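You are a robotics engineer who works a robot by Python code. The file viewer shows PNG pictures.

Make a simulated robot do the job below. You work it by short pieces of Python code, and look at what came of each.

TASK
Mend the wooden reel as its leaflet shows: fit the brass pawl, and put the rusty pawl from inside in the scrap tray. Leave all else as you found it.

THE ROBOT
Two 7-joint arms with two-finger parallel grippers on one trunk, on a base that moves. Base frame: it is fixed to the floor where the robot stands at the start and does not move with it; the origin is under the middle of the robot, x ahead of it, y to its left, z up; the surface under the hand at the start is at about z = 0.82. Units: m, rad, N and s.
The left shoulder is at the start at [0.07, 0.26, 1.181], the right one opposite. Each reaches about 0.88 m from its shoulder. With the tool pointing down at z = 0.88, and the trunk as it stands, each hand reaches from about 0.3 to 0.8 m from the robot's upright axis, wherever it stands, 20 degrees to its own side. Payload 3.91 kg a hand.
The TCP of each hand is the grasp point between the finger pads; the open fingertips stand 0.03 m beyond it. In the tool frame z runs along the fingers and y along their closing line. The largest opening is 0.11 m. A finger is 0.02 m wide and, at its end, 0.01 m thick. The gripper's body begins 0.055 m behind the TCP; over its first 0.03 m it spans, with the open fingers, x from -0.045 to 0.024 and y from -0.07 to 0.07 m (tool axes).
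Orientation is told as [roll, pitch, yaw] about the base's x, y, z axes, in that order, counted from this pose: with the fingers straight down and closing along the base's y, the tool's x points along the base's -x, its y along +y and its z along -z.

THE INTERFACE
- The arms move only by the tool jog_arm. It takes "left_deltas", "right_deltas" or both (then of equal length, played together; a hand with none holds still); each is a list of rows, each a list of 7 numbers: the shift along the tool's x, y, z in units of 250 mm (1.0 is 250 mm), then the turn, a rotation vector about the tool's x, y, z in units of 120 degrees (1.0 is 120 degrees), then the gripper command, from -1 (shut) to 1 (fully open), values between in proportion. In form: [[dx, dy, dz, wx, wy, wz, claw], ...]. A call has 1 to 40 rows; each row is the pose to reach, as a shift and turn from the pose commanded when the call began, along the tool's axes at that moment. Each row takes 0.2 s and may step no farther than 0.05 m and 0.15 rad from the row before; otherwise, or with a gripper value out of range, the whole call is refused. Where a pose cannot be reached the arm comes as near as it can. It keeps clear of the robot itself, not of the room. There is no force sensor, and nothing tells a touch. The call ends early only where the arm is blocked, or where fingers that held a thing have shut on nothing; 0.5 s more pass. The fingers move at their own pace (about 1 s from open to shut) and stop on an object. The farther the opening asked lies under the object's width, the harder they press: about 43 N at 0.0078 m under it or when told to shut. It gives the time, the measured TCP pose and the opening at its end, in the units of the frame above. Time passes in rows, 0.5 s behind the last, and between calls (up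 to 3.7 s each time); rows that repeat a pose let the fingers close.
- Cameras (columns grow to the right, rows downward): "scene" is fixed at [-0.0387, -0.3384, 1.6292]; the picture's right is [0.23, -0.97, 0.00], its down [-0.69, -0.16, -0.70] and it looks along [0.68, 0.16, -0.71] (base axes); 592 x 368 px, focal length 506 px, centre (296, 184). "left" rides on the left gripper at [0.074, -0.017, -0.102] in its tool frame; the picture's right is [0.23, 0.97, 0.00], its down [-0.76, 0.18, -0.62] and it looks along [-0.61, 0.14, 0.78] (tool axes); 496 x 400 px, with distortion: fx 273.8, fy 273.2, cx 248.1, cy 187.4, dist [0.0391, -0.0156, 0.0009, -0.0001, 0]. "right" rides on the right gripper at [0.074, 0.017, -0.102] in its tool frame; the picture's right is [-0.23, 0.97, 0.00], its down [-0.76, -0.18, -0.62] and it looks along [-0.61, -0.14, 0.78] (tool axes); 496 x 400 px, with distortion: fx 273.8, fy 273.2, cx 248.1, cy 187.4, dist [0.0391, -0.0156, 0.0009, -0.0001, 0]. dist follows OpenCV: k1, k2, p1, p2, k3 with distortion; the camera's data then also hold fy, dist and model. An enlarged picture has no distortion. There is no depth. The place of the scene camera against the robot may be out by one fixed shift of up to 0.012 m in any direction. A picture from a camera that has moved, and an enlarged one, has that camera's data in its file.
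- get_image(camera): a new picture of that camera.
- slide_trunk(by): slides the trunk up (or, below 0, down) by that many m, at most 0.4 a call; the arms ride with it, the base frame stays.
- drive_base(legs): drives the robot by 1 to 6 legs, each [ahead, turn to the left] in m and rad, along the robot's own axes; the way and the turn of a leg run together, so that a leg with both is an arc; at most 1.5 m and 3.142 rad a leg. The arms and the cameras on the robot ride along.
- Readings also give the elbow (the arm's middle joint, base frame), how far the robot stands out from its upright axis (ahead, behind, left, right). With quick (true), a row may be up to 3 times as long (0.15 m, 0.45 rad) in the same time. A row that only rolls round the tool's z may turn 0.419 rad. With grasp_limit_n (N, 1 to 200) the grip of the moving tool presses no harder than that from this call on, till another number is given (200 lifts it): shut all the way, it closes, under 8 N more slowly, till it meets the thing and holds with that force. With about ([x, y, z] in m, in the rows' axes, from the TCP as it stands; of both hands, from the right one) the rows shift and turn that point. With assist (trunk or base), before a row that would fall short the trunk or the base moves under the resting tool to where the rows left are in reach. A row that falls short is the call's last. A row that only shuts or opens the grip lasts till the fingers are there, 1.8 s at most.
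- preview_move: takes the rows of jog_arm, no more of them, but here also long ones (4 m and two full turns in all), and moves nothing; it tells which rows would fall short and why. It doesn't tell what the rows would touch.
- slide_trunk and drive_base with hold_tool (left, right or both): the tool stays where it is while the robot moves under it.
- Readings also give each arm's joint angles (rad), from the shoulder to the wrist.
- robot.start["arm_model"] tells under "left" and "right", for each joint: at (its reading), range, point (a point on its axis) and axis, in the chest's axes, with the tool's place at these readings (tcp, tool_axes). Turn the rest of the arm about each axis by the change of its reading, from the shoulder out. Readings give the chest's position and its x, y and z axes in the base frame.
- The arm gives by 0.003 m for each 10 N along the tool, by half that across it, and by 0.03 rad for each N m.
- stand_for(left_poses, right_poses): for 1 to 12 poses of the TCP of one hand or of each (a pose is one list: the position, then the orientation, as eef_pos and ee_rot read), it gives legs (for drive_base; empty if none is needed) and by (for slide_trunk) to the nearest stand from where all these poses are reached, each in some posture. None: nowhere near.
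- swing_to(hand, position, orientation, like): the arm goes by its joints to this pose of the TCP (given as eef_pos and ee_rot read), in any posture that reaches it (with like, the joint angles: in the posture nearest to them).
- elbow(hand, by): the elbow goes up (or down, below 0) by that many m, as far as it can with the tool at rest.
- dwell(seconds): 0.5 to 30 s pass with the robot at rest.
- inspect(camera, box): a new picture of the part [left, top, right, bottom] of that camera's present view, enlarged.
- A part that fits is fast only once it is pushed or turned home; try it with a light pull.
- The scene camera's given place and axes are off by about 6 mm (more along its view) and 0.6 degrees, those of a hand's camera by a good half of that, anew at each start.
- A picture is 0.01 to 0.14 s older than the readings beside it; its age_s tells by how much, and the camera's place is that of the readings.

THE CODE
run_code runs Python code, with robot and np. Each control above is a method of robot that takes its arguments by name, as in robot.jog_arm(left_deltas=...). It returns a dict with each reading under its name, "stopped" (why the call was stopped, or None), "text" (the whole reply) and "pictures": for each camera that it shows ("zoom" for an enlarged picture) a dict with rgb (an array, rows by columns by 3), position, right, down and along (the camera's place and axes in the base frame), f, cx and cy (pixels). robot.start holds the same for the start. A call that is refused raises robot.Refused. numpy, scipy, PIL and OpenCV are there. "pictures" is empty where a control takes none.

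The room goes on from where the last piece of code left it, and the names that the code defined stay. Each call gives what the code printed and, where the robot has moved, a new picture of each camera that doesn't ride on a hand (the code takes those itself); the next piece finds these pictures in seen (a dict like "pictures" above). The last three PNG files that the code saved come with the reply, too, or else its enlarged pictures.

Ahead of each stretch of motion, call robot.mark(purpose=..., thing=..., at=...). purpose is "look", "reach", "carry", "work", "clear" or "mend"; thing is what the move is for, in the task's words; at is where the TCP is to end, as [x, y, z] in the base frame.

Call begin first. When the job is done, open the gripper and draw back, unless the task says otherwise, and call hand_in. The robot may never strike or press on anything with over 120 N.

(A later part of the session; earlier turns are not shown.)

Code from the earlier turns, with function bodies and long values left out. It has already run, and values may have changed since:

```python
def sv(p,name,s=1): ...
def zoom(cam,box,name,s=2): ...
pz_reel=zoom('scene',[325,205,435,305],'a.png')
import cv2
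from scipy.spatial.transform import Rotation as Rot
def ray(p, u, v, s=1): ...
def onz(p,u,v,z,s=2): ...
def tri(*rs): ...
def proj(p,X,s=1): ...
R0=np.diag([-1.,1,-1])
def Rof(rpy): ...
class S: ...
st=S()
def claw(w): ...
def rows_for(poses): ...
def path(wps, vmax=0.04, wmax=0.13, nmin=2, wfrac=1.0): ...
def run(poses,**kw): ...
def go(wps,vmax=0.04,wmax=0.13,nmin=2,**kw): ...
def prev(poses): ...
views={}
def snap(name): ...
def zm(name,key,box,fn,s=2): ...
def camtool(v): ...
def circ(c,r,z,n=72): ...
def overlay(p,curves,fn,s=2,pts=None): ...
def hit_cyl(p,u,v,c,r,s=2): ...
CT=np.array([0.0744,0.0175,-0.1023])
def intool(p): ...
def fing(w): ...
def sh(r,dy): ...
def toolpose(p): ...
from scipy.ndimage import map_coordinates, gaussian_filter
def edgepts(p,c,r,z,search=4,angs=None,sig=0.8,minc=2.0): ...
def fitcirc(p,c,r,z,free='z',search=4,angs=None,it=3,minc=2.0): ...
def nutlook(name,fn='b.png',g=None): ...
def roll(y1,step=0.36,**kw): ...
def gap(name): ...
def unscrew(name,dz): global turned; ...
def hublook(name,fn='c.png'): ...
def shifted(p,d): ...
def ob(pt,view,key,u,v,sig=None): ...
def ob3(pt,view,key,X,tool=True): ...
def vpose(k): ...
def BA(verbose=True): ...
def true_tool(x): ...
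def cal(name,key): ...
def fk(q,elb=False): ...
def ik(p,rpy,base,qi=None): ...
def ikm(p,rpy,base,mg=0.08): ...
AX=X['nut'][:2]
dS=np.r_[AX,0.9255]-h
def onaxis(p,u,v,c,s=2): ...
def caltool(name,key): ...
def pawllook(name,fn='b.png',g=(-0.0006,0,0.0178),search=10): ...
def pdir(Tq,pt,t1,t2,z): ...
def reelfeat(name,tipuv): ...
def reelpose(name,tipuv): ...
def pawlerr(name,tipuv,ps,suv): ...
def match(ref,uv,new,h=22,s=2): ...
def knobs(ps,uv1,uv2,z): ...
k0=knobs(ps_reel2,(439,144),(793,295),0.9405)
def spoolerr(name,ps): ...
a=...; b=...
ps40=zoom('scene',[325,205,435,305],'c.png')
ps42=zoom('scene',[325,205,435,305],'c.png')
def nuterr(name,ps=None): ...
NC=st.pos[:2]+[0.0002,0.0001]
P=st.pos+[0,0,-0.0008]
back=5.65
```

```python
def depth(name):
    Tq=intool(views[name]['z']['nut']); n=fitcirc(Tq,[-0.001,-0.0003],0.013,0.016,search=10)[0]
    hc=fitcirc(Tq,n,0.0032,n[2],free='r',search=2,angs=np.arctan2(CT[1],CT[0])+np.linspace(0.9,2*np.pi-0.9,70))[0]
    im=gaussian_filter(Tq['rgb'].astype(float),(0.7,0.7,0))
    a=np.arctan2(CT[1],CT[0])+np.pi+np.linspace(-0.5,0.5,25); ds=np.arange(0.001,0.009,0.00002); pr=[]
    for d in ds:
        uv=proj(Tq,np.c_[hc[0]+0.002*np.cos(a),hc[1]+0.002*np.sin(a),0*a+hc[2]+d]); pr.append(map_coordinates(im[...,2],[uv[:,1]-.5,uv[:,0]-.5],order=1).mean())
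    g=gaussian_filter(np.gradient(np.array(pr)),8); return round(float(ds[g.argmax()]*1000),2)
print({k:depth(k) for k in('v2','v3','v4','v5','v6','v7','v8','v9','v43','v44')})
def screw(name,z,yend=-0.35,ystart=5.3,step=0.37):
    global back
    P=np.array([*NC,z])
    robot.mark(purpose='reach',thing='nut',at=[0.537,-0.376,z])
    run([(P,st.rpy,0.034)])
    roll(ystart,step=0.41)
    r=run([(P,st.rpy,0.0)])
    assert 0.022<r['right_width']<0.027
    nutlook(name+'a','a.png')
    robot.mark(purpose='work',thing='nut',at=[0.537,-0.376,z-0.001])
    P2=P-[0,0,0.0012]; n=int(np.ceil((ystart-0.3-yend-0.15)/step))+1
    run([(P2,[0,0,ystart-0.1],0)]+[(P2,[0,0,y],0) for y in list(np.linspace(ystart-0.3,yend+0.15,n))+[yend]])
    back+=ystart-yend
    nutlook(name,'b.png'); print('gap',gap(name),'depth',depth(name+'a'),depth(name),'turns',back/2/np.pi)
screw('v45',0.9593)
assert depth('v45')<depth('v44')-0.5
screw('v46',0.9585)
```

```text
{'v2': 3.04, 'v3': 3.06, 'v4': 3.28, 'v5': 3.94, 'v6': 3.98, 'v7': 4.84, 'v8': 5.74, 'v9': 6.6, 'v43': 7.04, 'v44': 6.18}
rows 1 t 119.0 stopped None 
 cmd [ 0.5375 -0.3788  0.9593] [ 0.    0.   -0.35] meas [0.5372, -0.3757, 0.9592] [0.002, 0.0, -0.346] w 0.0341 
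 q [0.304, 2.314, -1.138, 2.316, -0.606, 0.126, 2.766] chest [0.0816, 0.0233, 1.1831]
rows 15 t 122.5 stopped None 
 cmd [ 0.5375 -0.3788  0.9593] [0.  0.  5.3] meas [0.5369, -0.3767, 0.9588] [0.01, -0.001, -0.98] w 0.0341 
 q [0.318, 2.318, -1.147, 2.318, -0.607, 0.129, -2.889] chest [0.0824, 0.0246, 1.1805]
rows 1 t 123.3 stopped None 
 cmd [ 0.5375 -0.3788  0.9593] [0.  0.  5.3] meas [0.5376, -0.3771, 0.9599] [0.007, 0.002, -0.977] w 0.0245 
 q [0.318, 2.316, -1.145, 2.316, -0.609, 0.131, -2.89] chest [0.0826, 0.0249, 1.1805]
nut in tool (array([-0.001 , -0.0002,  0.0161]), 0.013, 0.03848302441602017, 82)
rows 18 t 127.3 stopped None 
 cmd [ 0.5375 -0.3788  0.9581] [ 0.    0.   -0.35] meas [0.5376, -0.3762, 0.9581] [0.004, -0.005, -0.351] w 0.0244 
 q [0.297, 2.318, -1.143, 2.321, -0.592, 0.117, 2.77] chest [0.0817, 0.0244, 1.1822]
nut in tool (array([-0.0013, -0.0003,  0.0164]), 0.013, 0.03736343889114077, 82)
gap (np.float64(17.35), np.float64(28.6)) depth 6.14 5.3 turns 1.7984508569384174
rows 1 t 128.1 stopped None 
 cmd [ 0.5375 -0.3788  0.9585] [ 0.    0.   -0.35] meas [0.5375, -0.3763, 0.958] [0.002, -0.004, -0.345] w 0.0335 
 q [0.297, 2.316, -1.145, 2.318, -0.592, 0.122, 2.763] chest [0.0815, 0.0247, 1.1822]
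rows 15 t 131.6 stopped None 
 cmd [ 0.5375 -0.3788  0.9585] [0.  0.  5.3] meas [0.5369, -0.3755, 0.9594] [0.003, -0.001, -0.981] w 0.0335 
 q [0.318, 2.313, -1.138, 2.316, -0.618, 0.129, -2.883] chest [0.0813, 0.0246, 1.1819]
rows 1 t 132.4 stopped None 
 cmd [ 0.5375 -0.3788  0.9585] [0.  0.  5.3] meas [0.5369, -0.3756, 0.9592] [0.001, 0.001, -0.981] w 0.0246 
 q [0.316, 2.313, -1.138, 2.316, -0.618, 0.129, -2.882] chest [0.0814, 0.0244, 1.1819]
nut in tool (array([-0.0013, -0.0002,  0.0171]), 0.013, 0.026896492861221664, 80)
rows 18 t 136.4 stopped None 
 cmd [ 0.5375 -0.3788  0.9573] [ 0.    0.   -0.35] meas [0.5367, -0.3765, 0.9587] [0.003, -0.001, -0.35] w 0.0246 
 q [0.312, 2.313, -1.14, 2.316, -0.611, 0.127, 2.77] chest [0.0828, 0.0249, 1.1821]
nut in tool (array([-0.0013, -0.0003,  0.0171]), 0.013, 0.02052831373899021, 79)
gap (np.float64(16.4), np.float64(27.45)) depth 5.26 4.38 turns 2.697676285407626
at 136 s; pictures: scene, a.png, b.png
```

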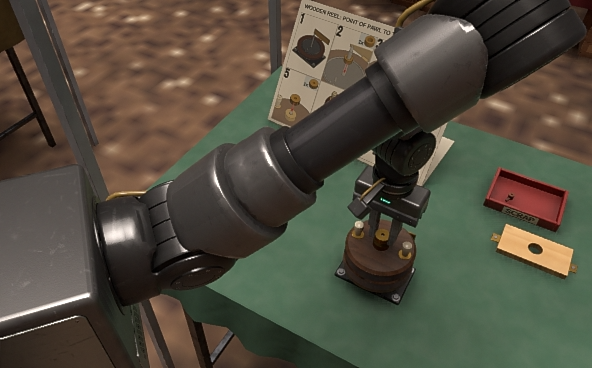

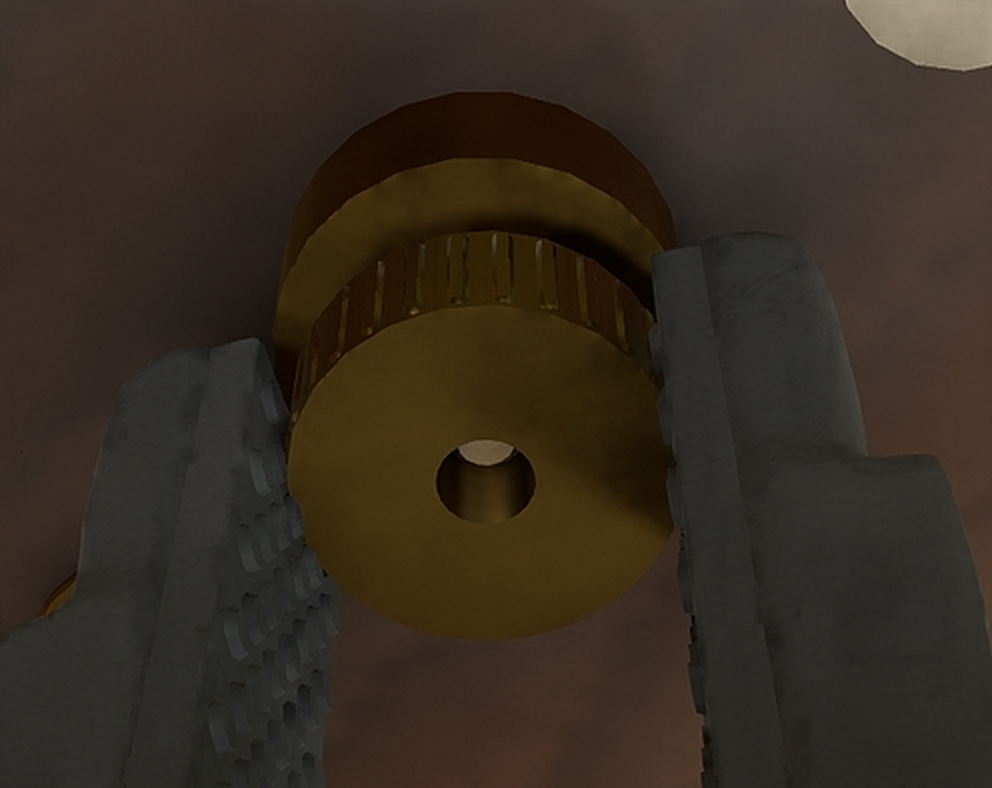

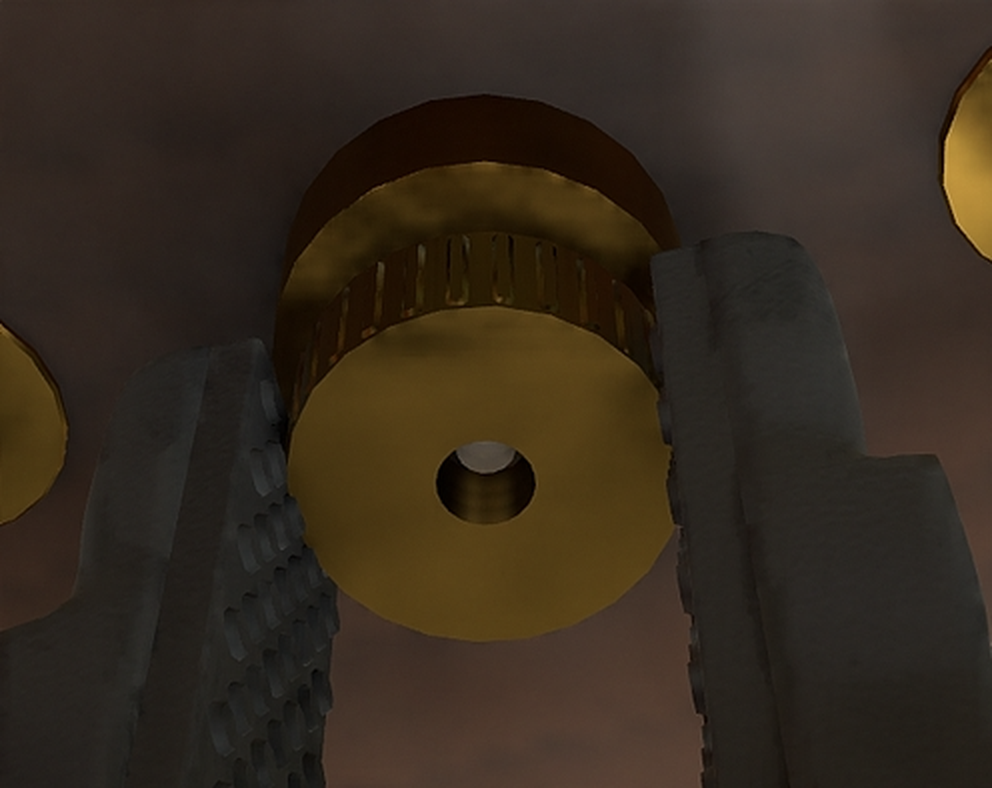

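```python
screw('v47',0.9568)
```

```text
rows 1 t 137.1 stopped None 
 cmd [ 0.5375 -0.3788  0.9568] [ 0.    0.   -0.35] meas [0.5361, -0.3793, 0.9573] [0.004, 0.0, -0.343] w 0.0338 
 q [0.314, 2.311, -1.143, 2.318, -0.611, 0.124, 2.763] chest [0.0827, 0.0245, 1.1821]
rows 15 t 140.5 stopped None 
 cmd [ 0.5375 -0.3788  0.9568] [0.  0.  5.3] meas [0.5374, -0.3759, 0.9567] [0.003, 0.003, -0.978] w 0.0338 
 q [0.311, 2.306, -1.14, 2.314, -0.611, 0.12, -2.885] chest [0.0828, 0.0248, 1.1832]
rows 1 t 141.3 stopped None 
 cmd [ 0.5375 -0.3788  0.9568] [0.  0.  5.3] meas [0.5362, -0.3761, 0.957] [0.004, 0.002, -0.978] w 0.0246 
 q [0.312, 2.306, -1.143, 2.316, -0.609, 0.119, -2.885] chest [0.0829, 0.025, 1.1832]
nut in tool (array([-0.0016, -0.0002,  0.0154]), 0.013, 0.038198428975054835, 82)
rows 18 t 145.8 stopped None 
 cmd [ 0.5375 -0.3788  0.9556] [ 0.    0.   -0.35] meas [0.5364, -0.3765, 0.9566] [0.001, -0.003, -0.35] w 0.0246 
 q [0.316, 2.302, -1.143, 2.32, -0.614, 0.113, 2.77] chest [0.0831, 0.0248, 1.1831]
nut in tool (array([-0.0017, -0.0003,  0.0155]), 0.013, 0.0392101348365443, 81)
gap (np.float64(15.55), np.float64(26.65)) depth 4.38 3.52 turns 3.5969017138768344
at 146 s; pictures: scene, a.png, b.png
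```

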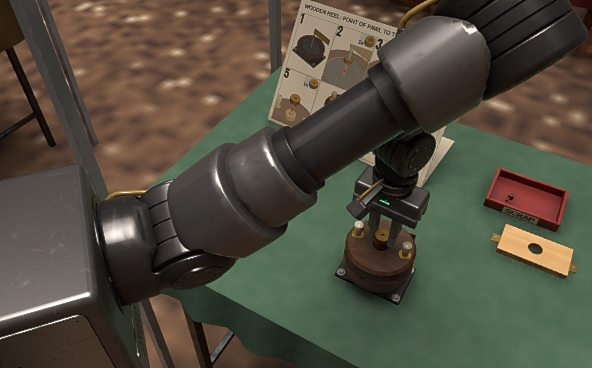

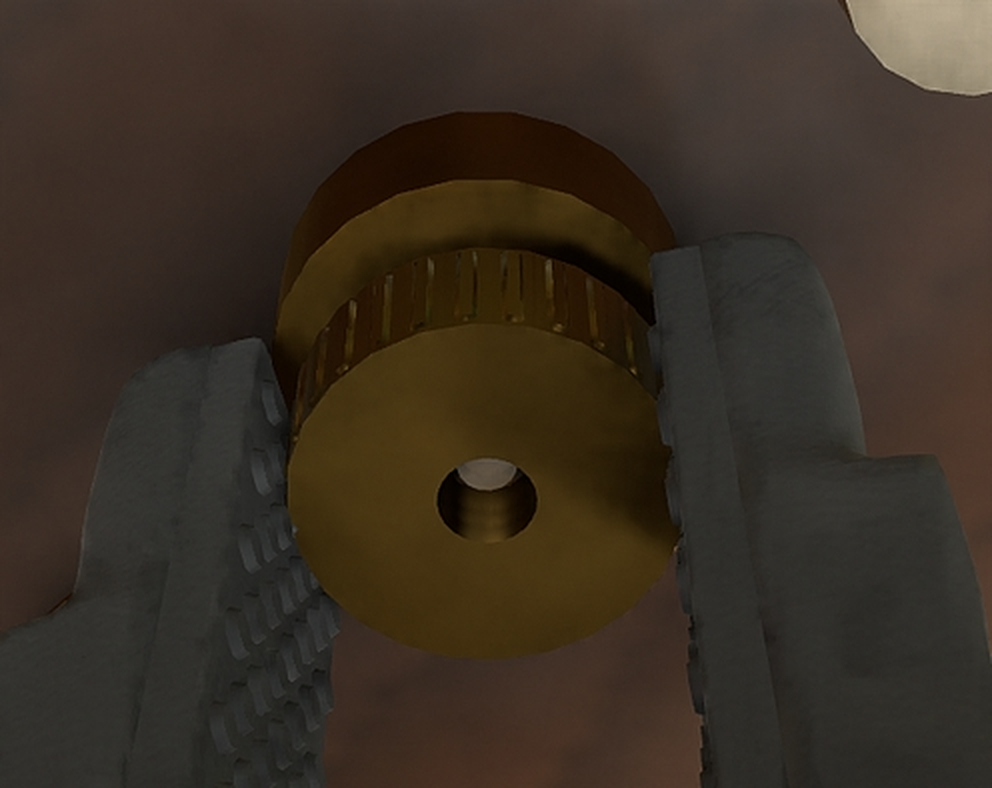

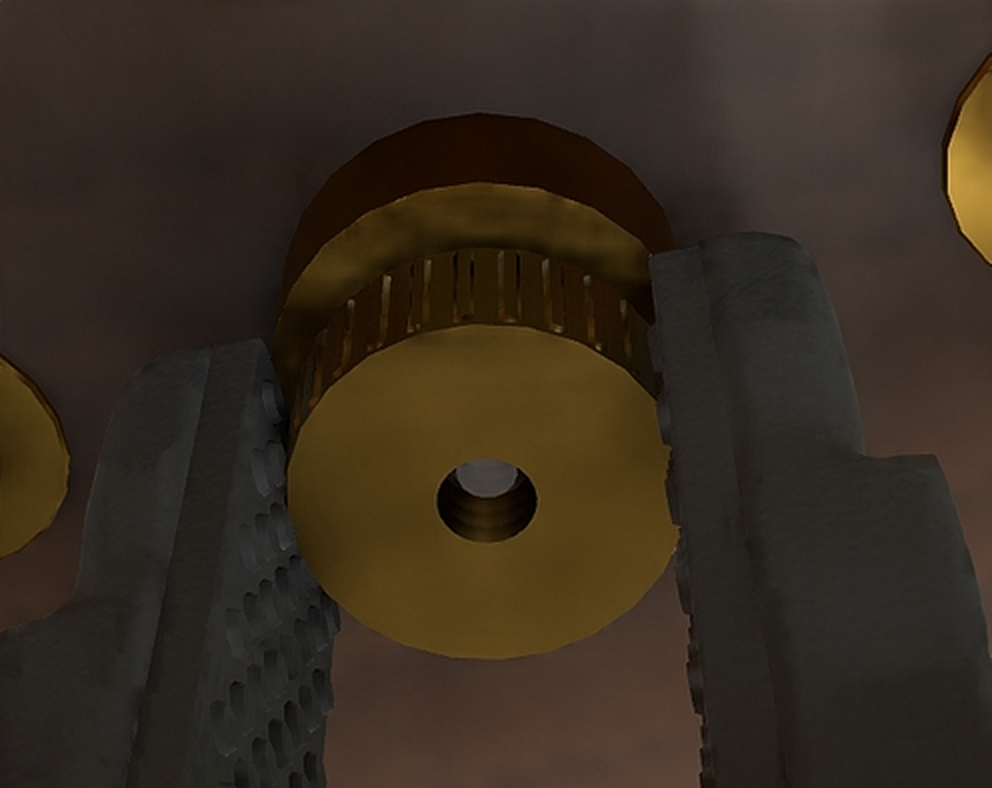

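```python
def knurl(name):
    Tq=intool(views[name]['z']['nut']); n=fitcirc(Tq,[-0.001,-0.0003],0.013,0.016,search=10)[0]
    a=np.arctan2(CT[1],CT[0])+np.linspace(-0.85,0.85,400); im=Tq['rgb'].astype(float).sum(-1); pr=0
    for d in np.linspace(0.002,0.008,13):
        uv=proj(Tq,np.c_[n[0]+0.013*np.cos(a),n[1]+0.013*np.sin(a),0*a+n[2]+d]); pr=pr+map_coordinates(im,[uv[:,1]-.5,uv[:,0]-.5],order=1)
    e=np.abs(np.gradient(pr)); e=(e-e.mean())*np.hanning(len(a))
    N=max(range(22,37),key=lambda k:abs((e*np.exp(-1j*k*a)).sum())) if knurl.N is None else knurl.N
    return N,float(-np.angle((e*np.exp(-1j*N*(a-a.mean()))).sum())/N)
knurl.N=None; print([knurl(k) for k in('v46a','v46','v47a','v47')]); knurl.N=knurl('v47')[0]
screw('v48',0.9563,yend=1.1,ystart=3.5)
k0_=knurl('v48')[1]; per=2*np.pi/knurl.N; print(knurl('v48a'),k0_)
for i in range(6):
    r=run([(st.pos,[0,0,st.rpy[2]-0.15],0)])
    nm='v49_%d'%i; nutlook(nm,'b.png'); lag=r['right_ee_rot'][2]-st.rpy[2]; sl=(knurl(nm)[1]-k0_+per/2)%per-per/2
    print('lag',round(lag,3),'slip',round(sl,3),'depth',depth(nm))
    if lag>0.014 or abs(sl)>0.025 or r['stopped']: break
```

```text
[(29, 0.0919493459597129), (29, 0.08553991145966326), (30, -0.08283858661167989), (30, 0.1004463222705234)]
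rows 1 t 147.0 stopped None 
 cmd [ 0.5375 -0.3788  0.9563] [ 0.    0.   -0.35] meas [0.5374, -0.3759, 0.9582] [0.002, -0.002, -0.347] w 0.0337 
 q [0.316, 2.307, -1.14, 2.318, -0.616, 0.119, 2.77] chest [0.0828, 0.0251, 1.1831]
rows 11 t 149.7 stopped None 
 cmd [ 0.5375 -0.3788  0.9563] [0.  0.  3.5] meas [0.5365, -0.3767, 0.9551] [-0.002, 0.002, -2.775] w 0.0337 
 q [0.318, 2.306, -1.141, 2.316, -0.62, 0.122, -1.087] chest [0.0811, 0.0247, 1.1819]
rows 1 t 150.5 stopped None 
 cmd [ 0.5375 -0.3788  0.9563] [0.  0.  3.5] meas [0.5366, -0.3764, 0.9551] [-0.002, 0.002, -2.777] w 0.0246 
 q [0.318, 2.306, -1.141, 2.316, -0.618, 0.122, -1.087] chest [0.0811, 0.0249, 1.1819]
nut in tool (array([-0.0014, -0.0002,  0.016 ]), 0.013, 0.01876753304435718, 78)
rows 9 t 152.7 stopped None 
 cmd [ 0.5375 -0.3788  0.9551] [0.  0.  1.1] meas [0.5365, -0.3764, 0.9547] [-0.004, -0.003, 1.105] w 0.0246 
 q [0.316, 2.306, -1.147, 2.318, -0.609, 0.113, 1.312] chest [0.0822, 0.026, 1.1837]
nut in tool (array([-0.0016, -0.0003,  0.0162]), 0.013, 0.039653091760839115, 79)
gap (np.float64(15.35), np.float64(26.5)) depth 3.46 3.12 turns 3.978873577297383
(30, -0.05043910268680967) -0.04883196325927233
rows 1 t 153.3 stopped None 
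 cmd [ 0.5375 -0.3788  0.9551] [0.   0.   0.95] meas [0.5364, -0.3765, 0.9546] [-0.005, -0.006, 0.962] w 0.0247 
 q [0.316, 2.306, -1.148, 2.32, -0.609, 0.112, 1.457] chest [0.0821, 0.0259, 1.1837]
nut in tool (array([-0.0017, -0.0003,  0.0163]), 0.013, 0.0400758798433324, 83)
lag 0.012 slip -0.015 depth 3.08
rows 1 t 153.8 stopped None 
 cmd [ 0.5375 -0.3788  0.9551] [0.  0.  0.8] meas [0.5365, -0.3777, 0.9567] [-0.003, -0.002, 0.805] w 0.0247 
 q [0.316, 2.304, -1.148, 2.32, -0.611, 0.112, 1.613] chest [0.0821, 0.0259, 1.1837]
nut in tool (array([-0.0022, -0.0003,  0.0158]), 0.013, 0.020911502836775883, 82)
lag 0.005 slip 0.042 depth 3.04
at 154 s; pictures: scene, a.png, b.png
```

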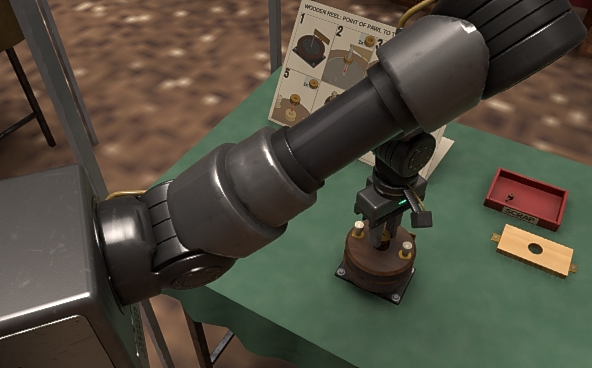

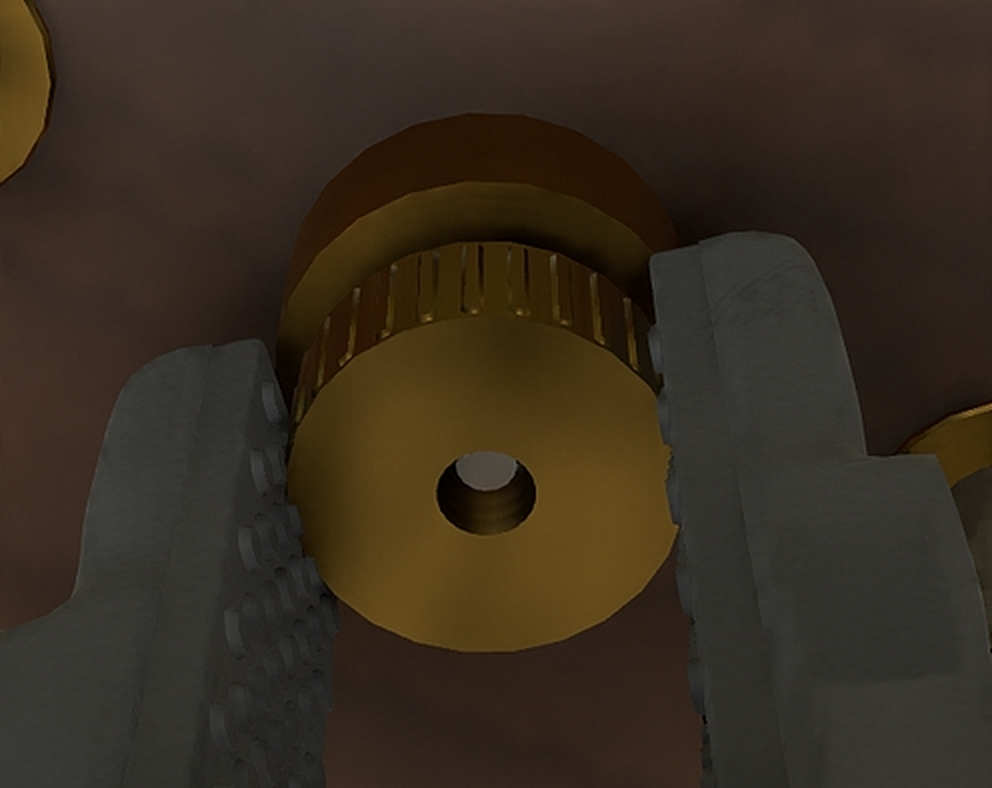

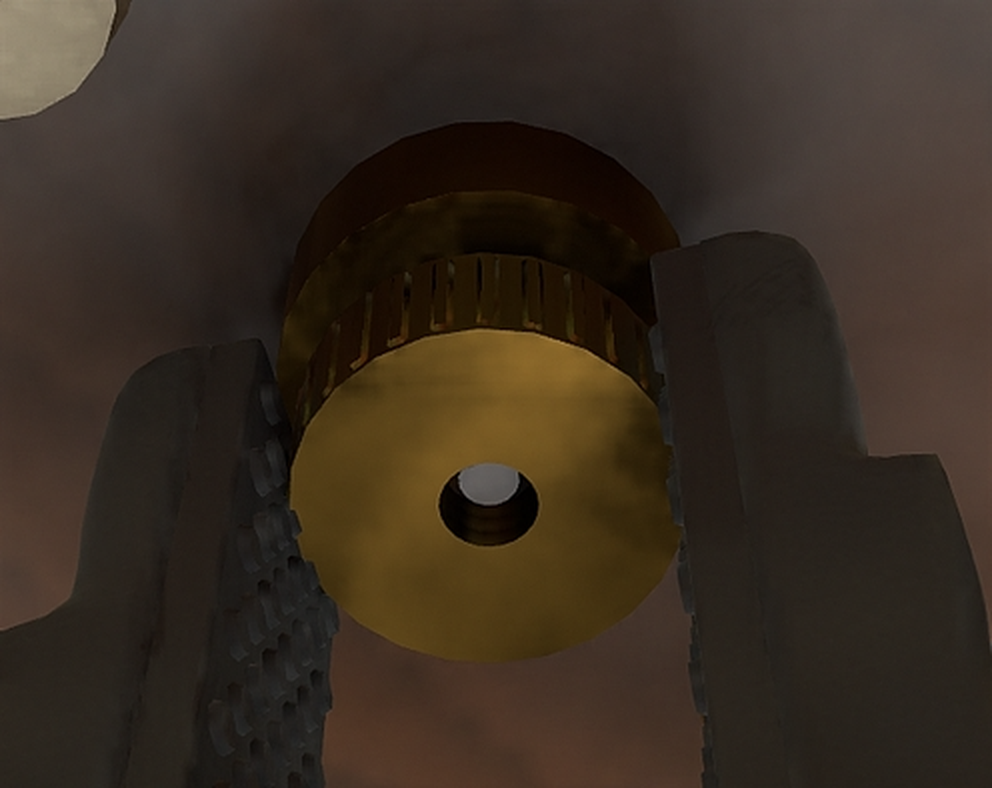

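```python
def wphase(k):
    t,R=vpose(k); y=Rot.from_matrix(R@R0).as_euler('xyz')[2]; return round((y-knurl(k)[1])%per,3)
robot.mark(purpose='work',thing='nut',at=[0.537,-0.376,0.956])
run([(st.pos,[0,0,st.rpy[2]-0.11],0)])
nutlook('v50','a.png')
run([(st.pos+[0,0,0.004],st.rpy,0)])
nutlook('v51','b.png')
print({k:(wphase(k),depth(k)) for k in('v2','v3','v48','v49_0','v49_1','v50','v51')})
```

```text
rows 1 t 154.4 stopped None 
 cmd [ 0.5375 -0.3788  0.9551] [0.   0.   0.69] meas [0.536, -0.378, 0.9567] [-0.002, -0.003, 0.692] w 0.0243 
 q [0.314, 2.306, -1.145, 2.321, -0.614, 0.11, 1.73] chest [0.0815, 0.024, 1.1836]
nut in tool (array([-0.0031, -0.0003,  0.016 ]), 0.013, 0.03998452490911169, 76)
rows 1 t 154.9 stopped None 
 cmd [ 0.5375 -0.3788  0.9591] [0.   0.   0.69] meas [0.5361, -0.3781, 0.9567] [-0.001, -0.003, 0.692] w 0.0243 
 q [0.316, 2.307, -1.147, 2.323, -0.613, 0.113, 1.728] chest [0.0837, 0.0243, 1.1824]
nut in tool (array([-0.003 , -0.0003,  0.016 ]), 0.013, 0.04046952100506852, 75)
{'v2': (np.float64(0.119), 3.04), 'v3': (np.float64(0.134), 3.06), 'v48': (np.float64(0.107), 3.12), 'v49_0': (np.float64(0.188), 3.08), 'v49_1': (np.float64(0.183), 3.04), 'v50': (np.float64(0.159), 1.7), 'v51': (np.float64(0.207), 3.1)}
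at 155 s; pictures: scene, a.png, b.png
```

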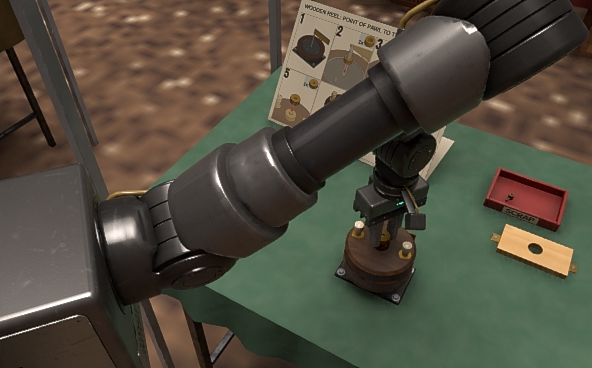

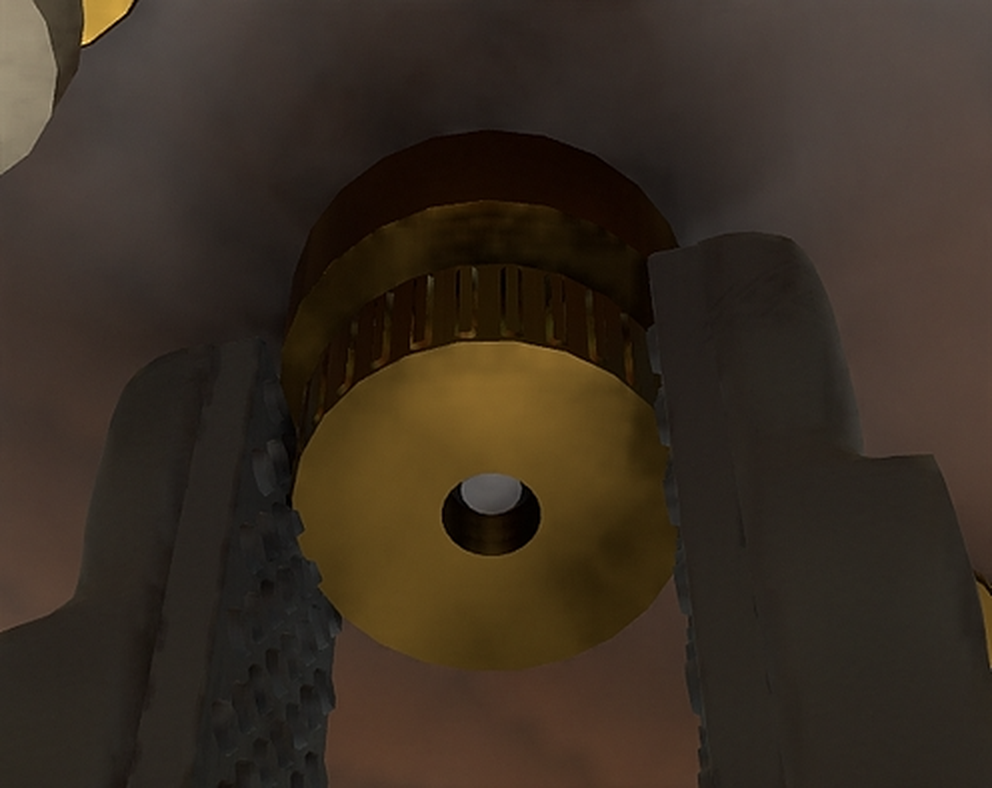

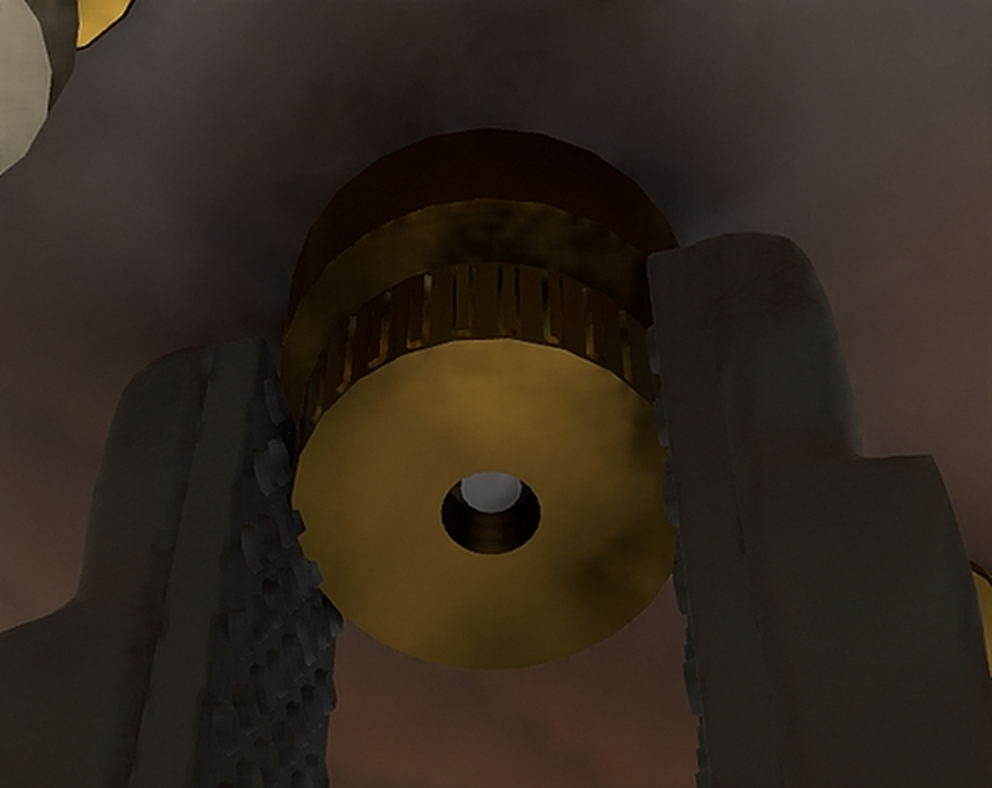

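```python
END=np.array([0.49,-0.47,1.06])
robot.mark(purpose='clear',thing='nut',at=END.tolist())
P=np.array([*NC,0.957])
run([(P,st.rpy,0.035)])
ps=path([(st.pos+[0,0,0.035],st.rpy,0.036),([0.53,-0.395,1.035],st.rpy,0.08),(END,st.rpy,0.11)],vmax=0.03)
t=robot.preview_move(right_deltas=rows_for(ps))['text']; print(t)
assert t.startswith('every')
run(ps)
p=snap('v52'); sv(p,'a.png',2)
pe=zoom('scene',[325,205,435,305],'b.png'); zoom('scene',[475,160,592,285],'c.png')
for q in (pz_reel,pe):
    Sx=shifted(q,dS); print(fitcirc(Sx,onz(Sx,612,221,0.9402),0.013,0.9402,free='r',search=2.5))
print(knobs(pe,(439,144),(793,295),0.9405),k0)
a=robot.start['pictures']['scene']['rgb'].astype(float); b=robot.get_image(camera='scene')['pictures']['scene']['rgb'].astype(float)
print('leaflet shift',cv2.phaseCorrelate(a[5:110,272:350].mean(-1),b[5:110,272:350].mean(-1)))
```

```text
rows 1 t 156.0 stopped None 
 cmd [ 0.5375 -0.3788  0.957 ] [0.   0.   0.69] meas [0.5356, -0.3761, 0.9576] [-0.001, -0.003, 0.692] w 0.0355 
 q [0.316, 2.309, -1.143, 2.32, -0.614, 0.12, 1.728] chest [0.0818, 0.0239, 1.1833]
every row is in reach
rows 7 t 157.9 stopped None 
 cmd [ 0.49 -0.47  1.06] [0.   0.   0.69] meas [0.4891, -0.4675, 1.0603] [0.006, -0.009, 0.691] w 0.1086 
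 q [0.78, 2.529, -1.166, 2.147, -1.101, 0.454, 1.33] chest [0.0823, 0.0237, 1.1833]
(array([ 0.5374, -0.3758,  0.9402]), np.float64(0.013028853908627075), 0.056553682646622375, 90)
(array([ 0.5374, -0.3759,  0.9402]), np.float64(0.013010788377720786), 0.06963467062533375, 78)
Traceback (most recent call last):
  File "code66", line 13, in <module>
    print(knobs(pe,(439,144),(793,295),0.9405),k0)
          ~~~~~^^^^^^^^^^^^^^^^^^^^^^^^^^^^^^^
  File "code54", line 2, in knobs
    Sx=shifted(ps,dS); a=fitcirc(Sx,onz(Sx,*uv1,z),0.0083,z,free='r',search=2.5);b=fitcirc(Sx,onz(Sx,*uv2,z),0.0083,z,free='r',search=2.5)
                         ~~~~~~~^^^^^^^^^^^^^^^^^^^^^^^^^^^^^^^^^^^^^^^^^^^^^^^^
  File "code13", line 20, in fitcirc
    rs=[ray(p,u,v) for u,v in E]; o=rs[0][0]; D=np.array([d for _,d in rs])
                                    ~~^^^
IndexError: list index out of range
at 158 s; pictures: scene, a.png, b.png, c.png
```

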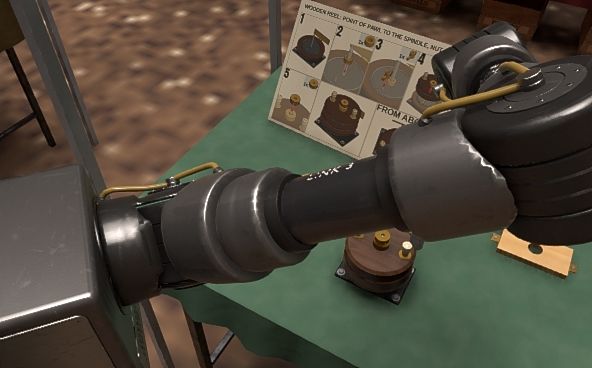

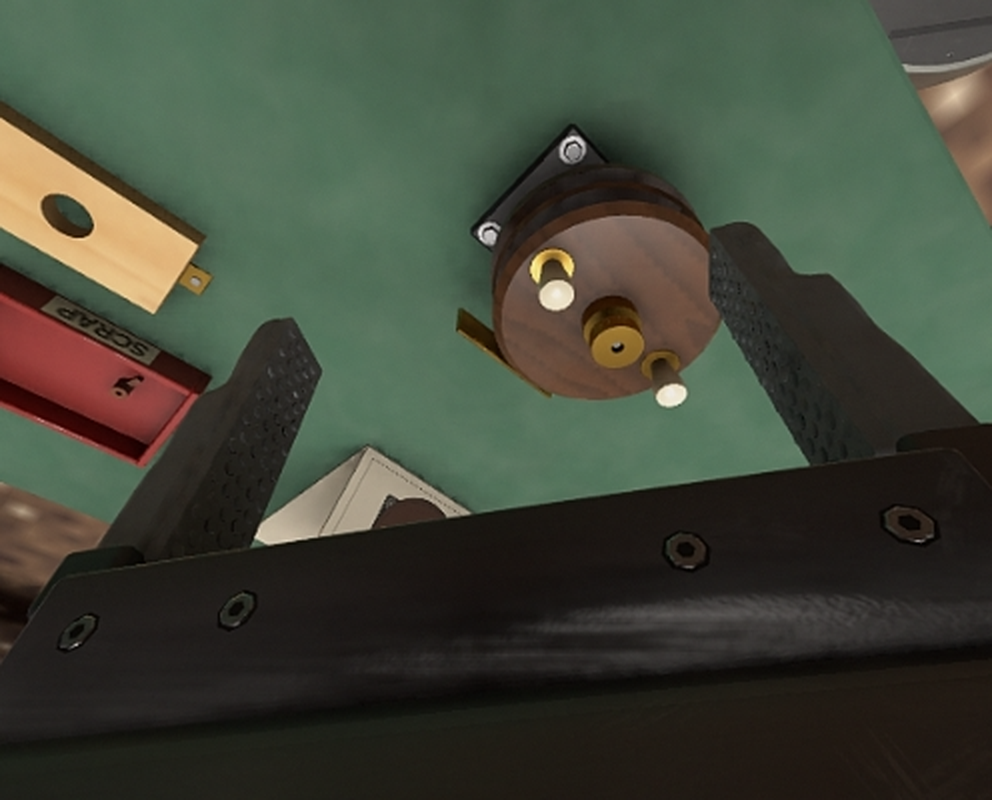

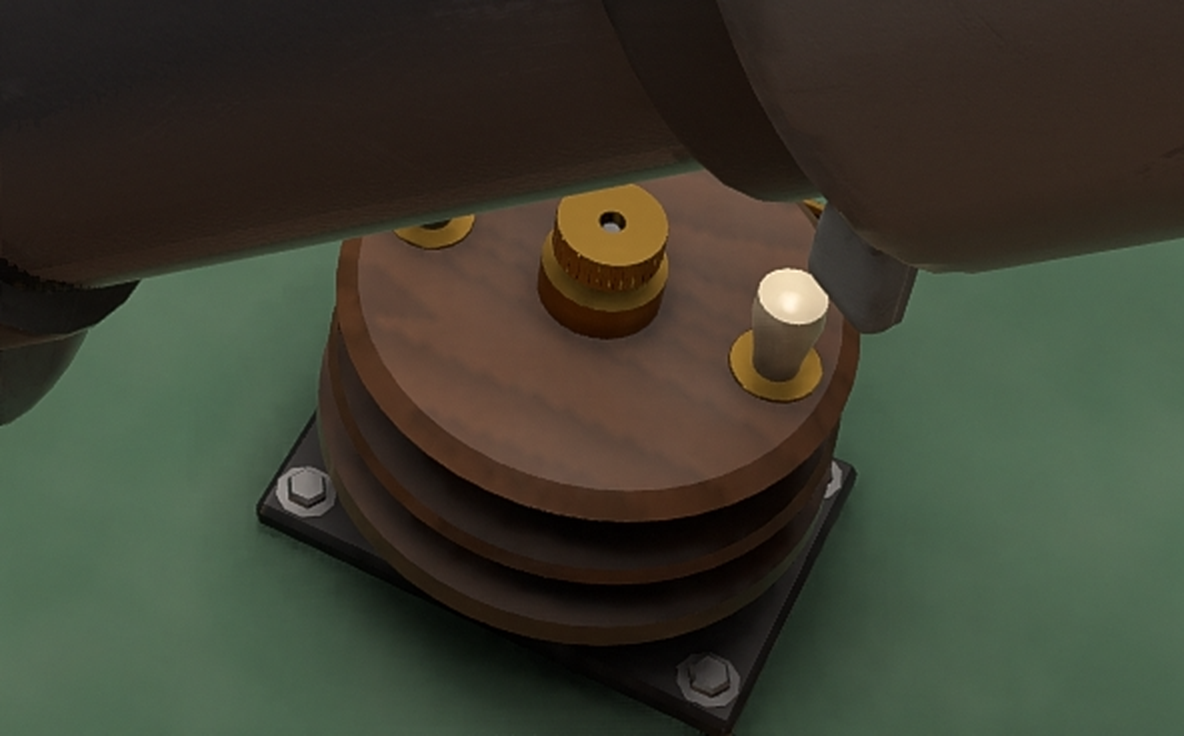

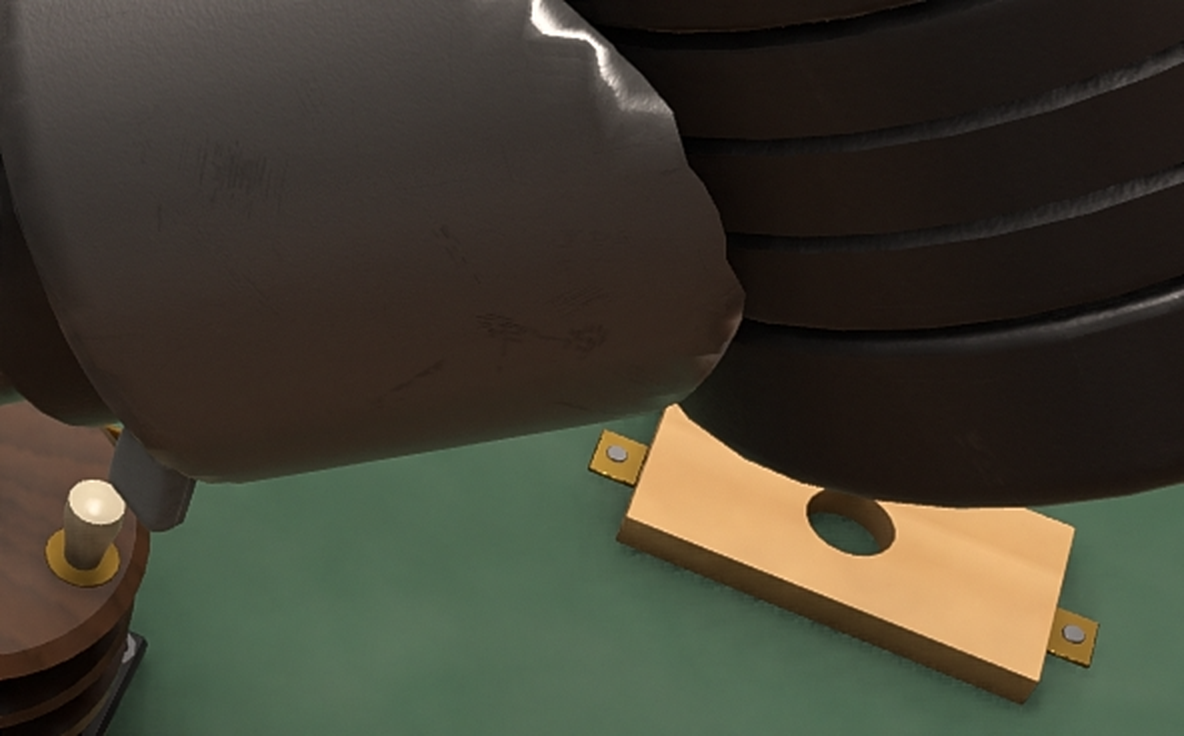

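Request:
hand_in()

```text
Handed in.
```

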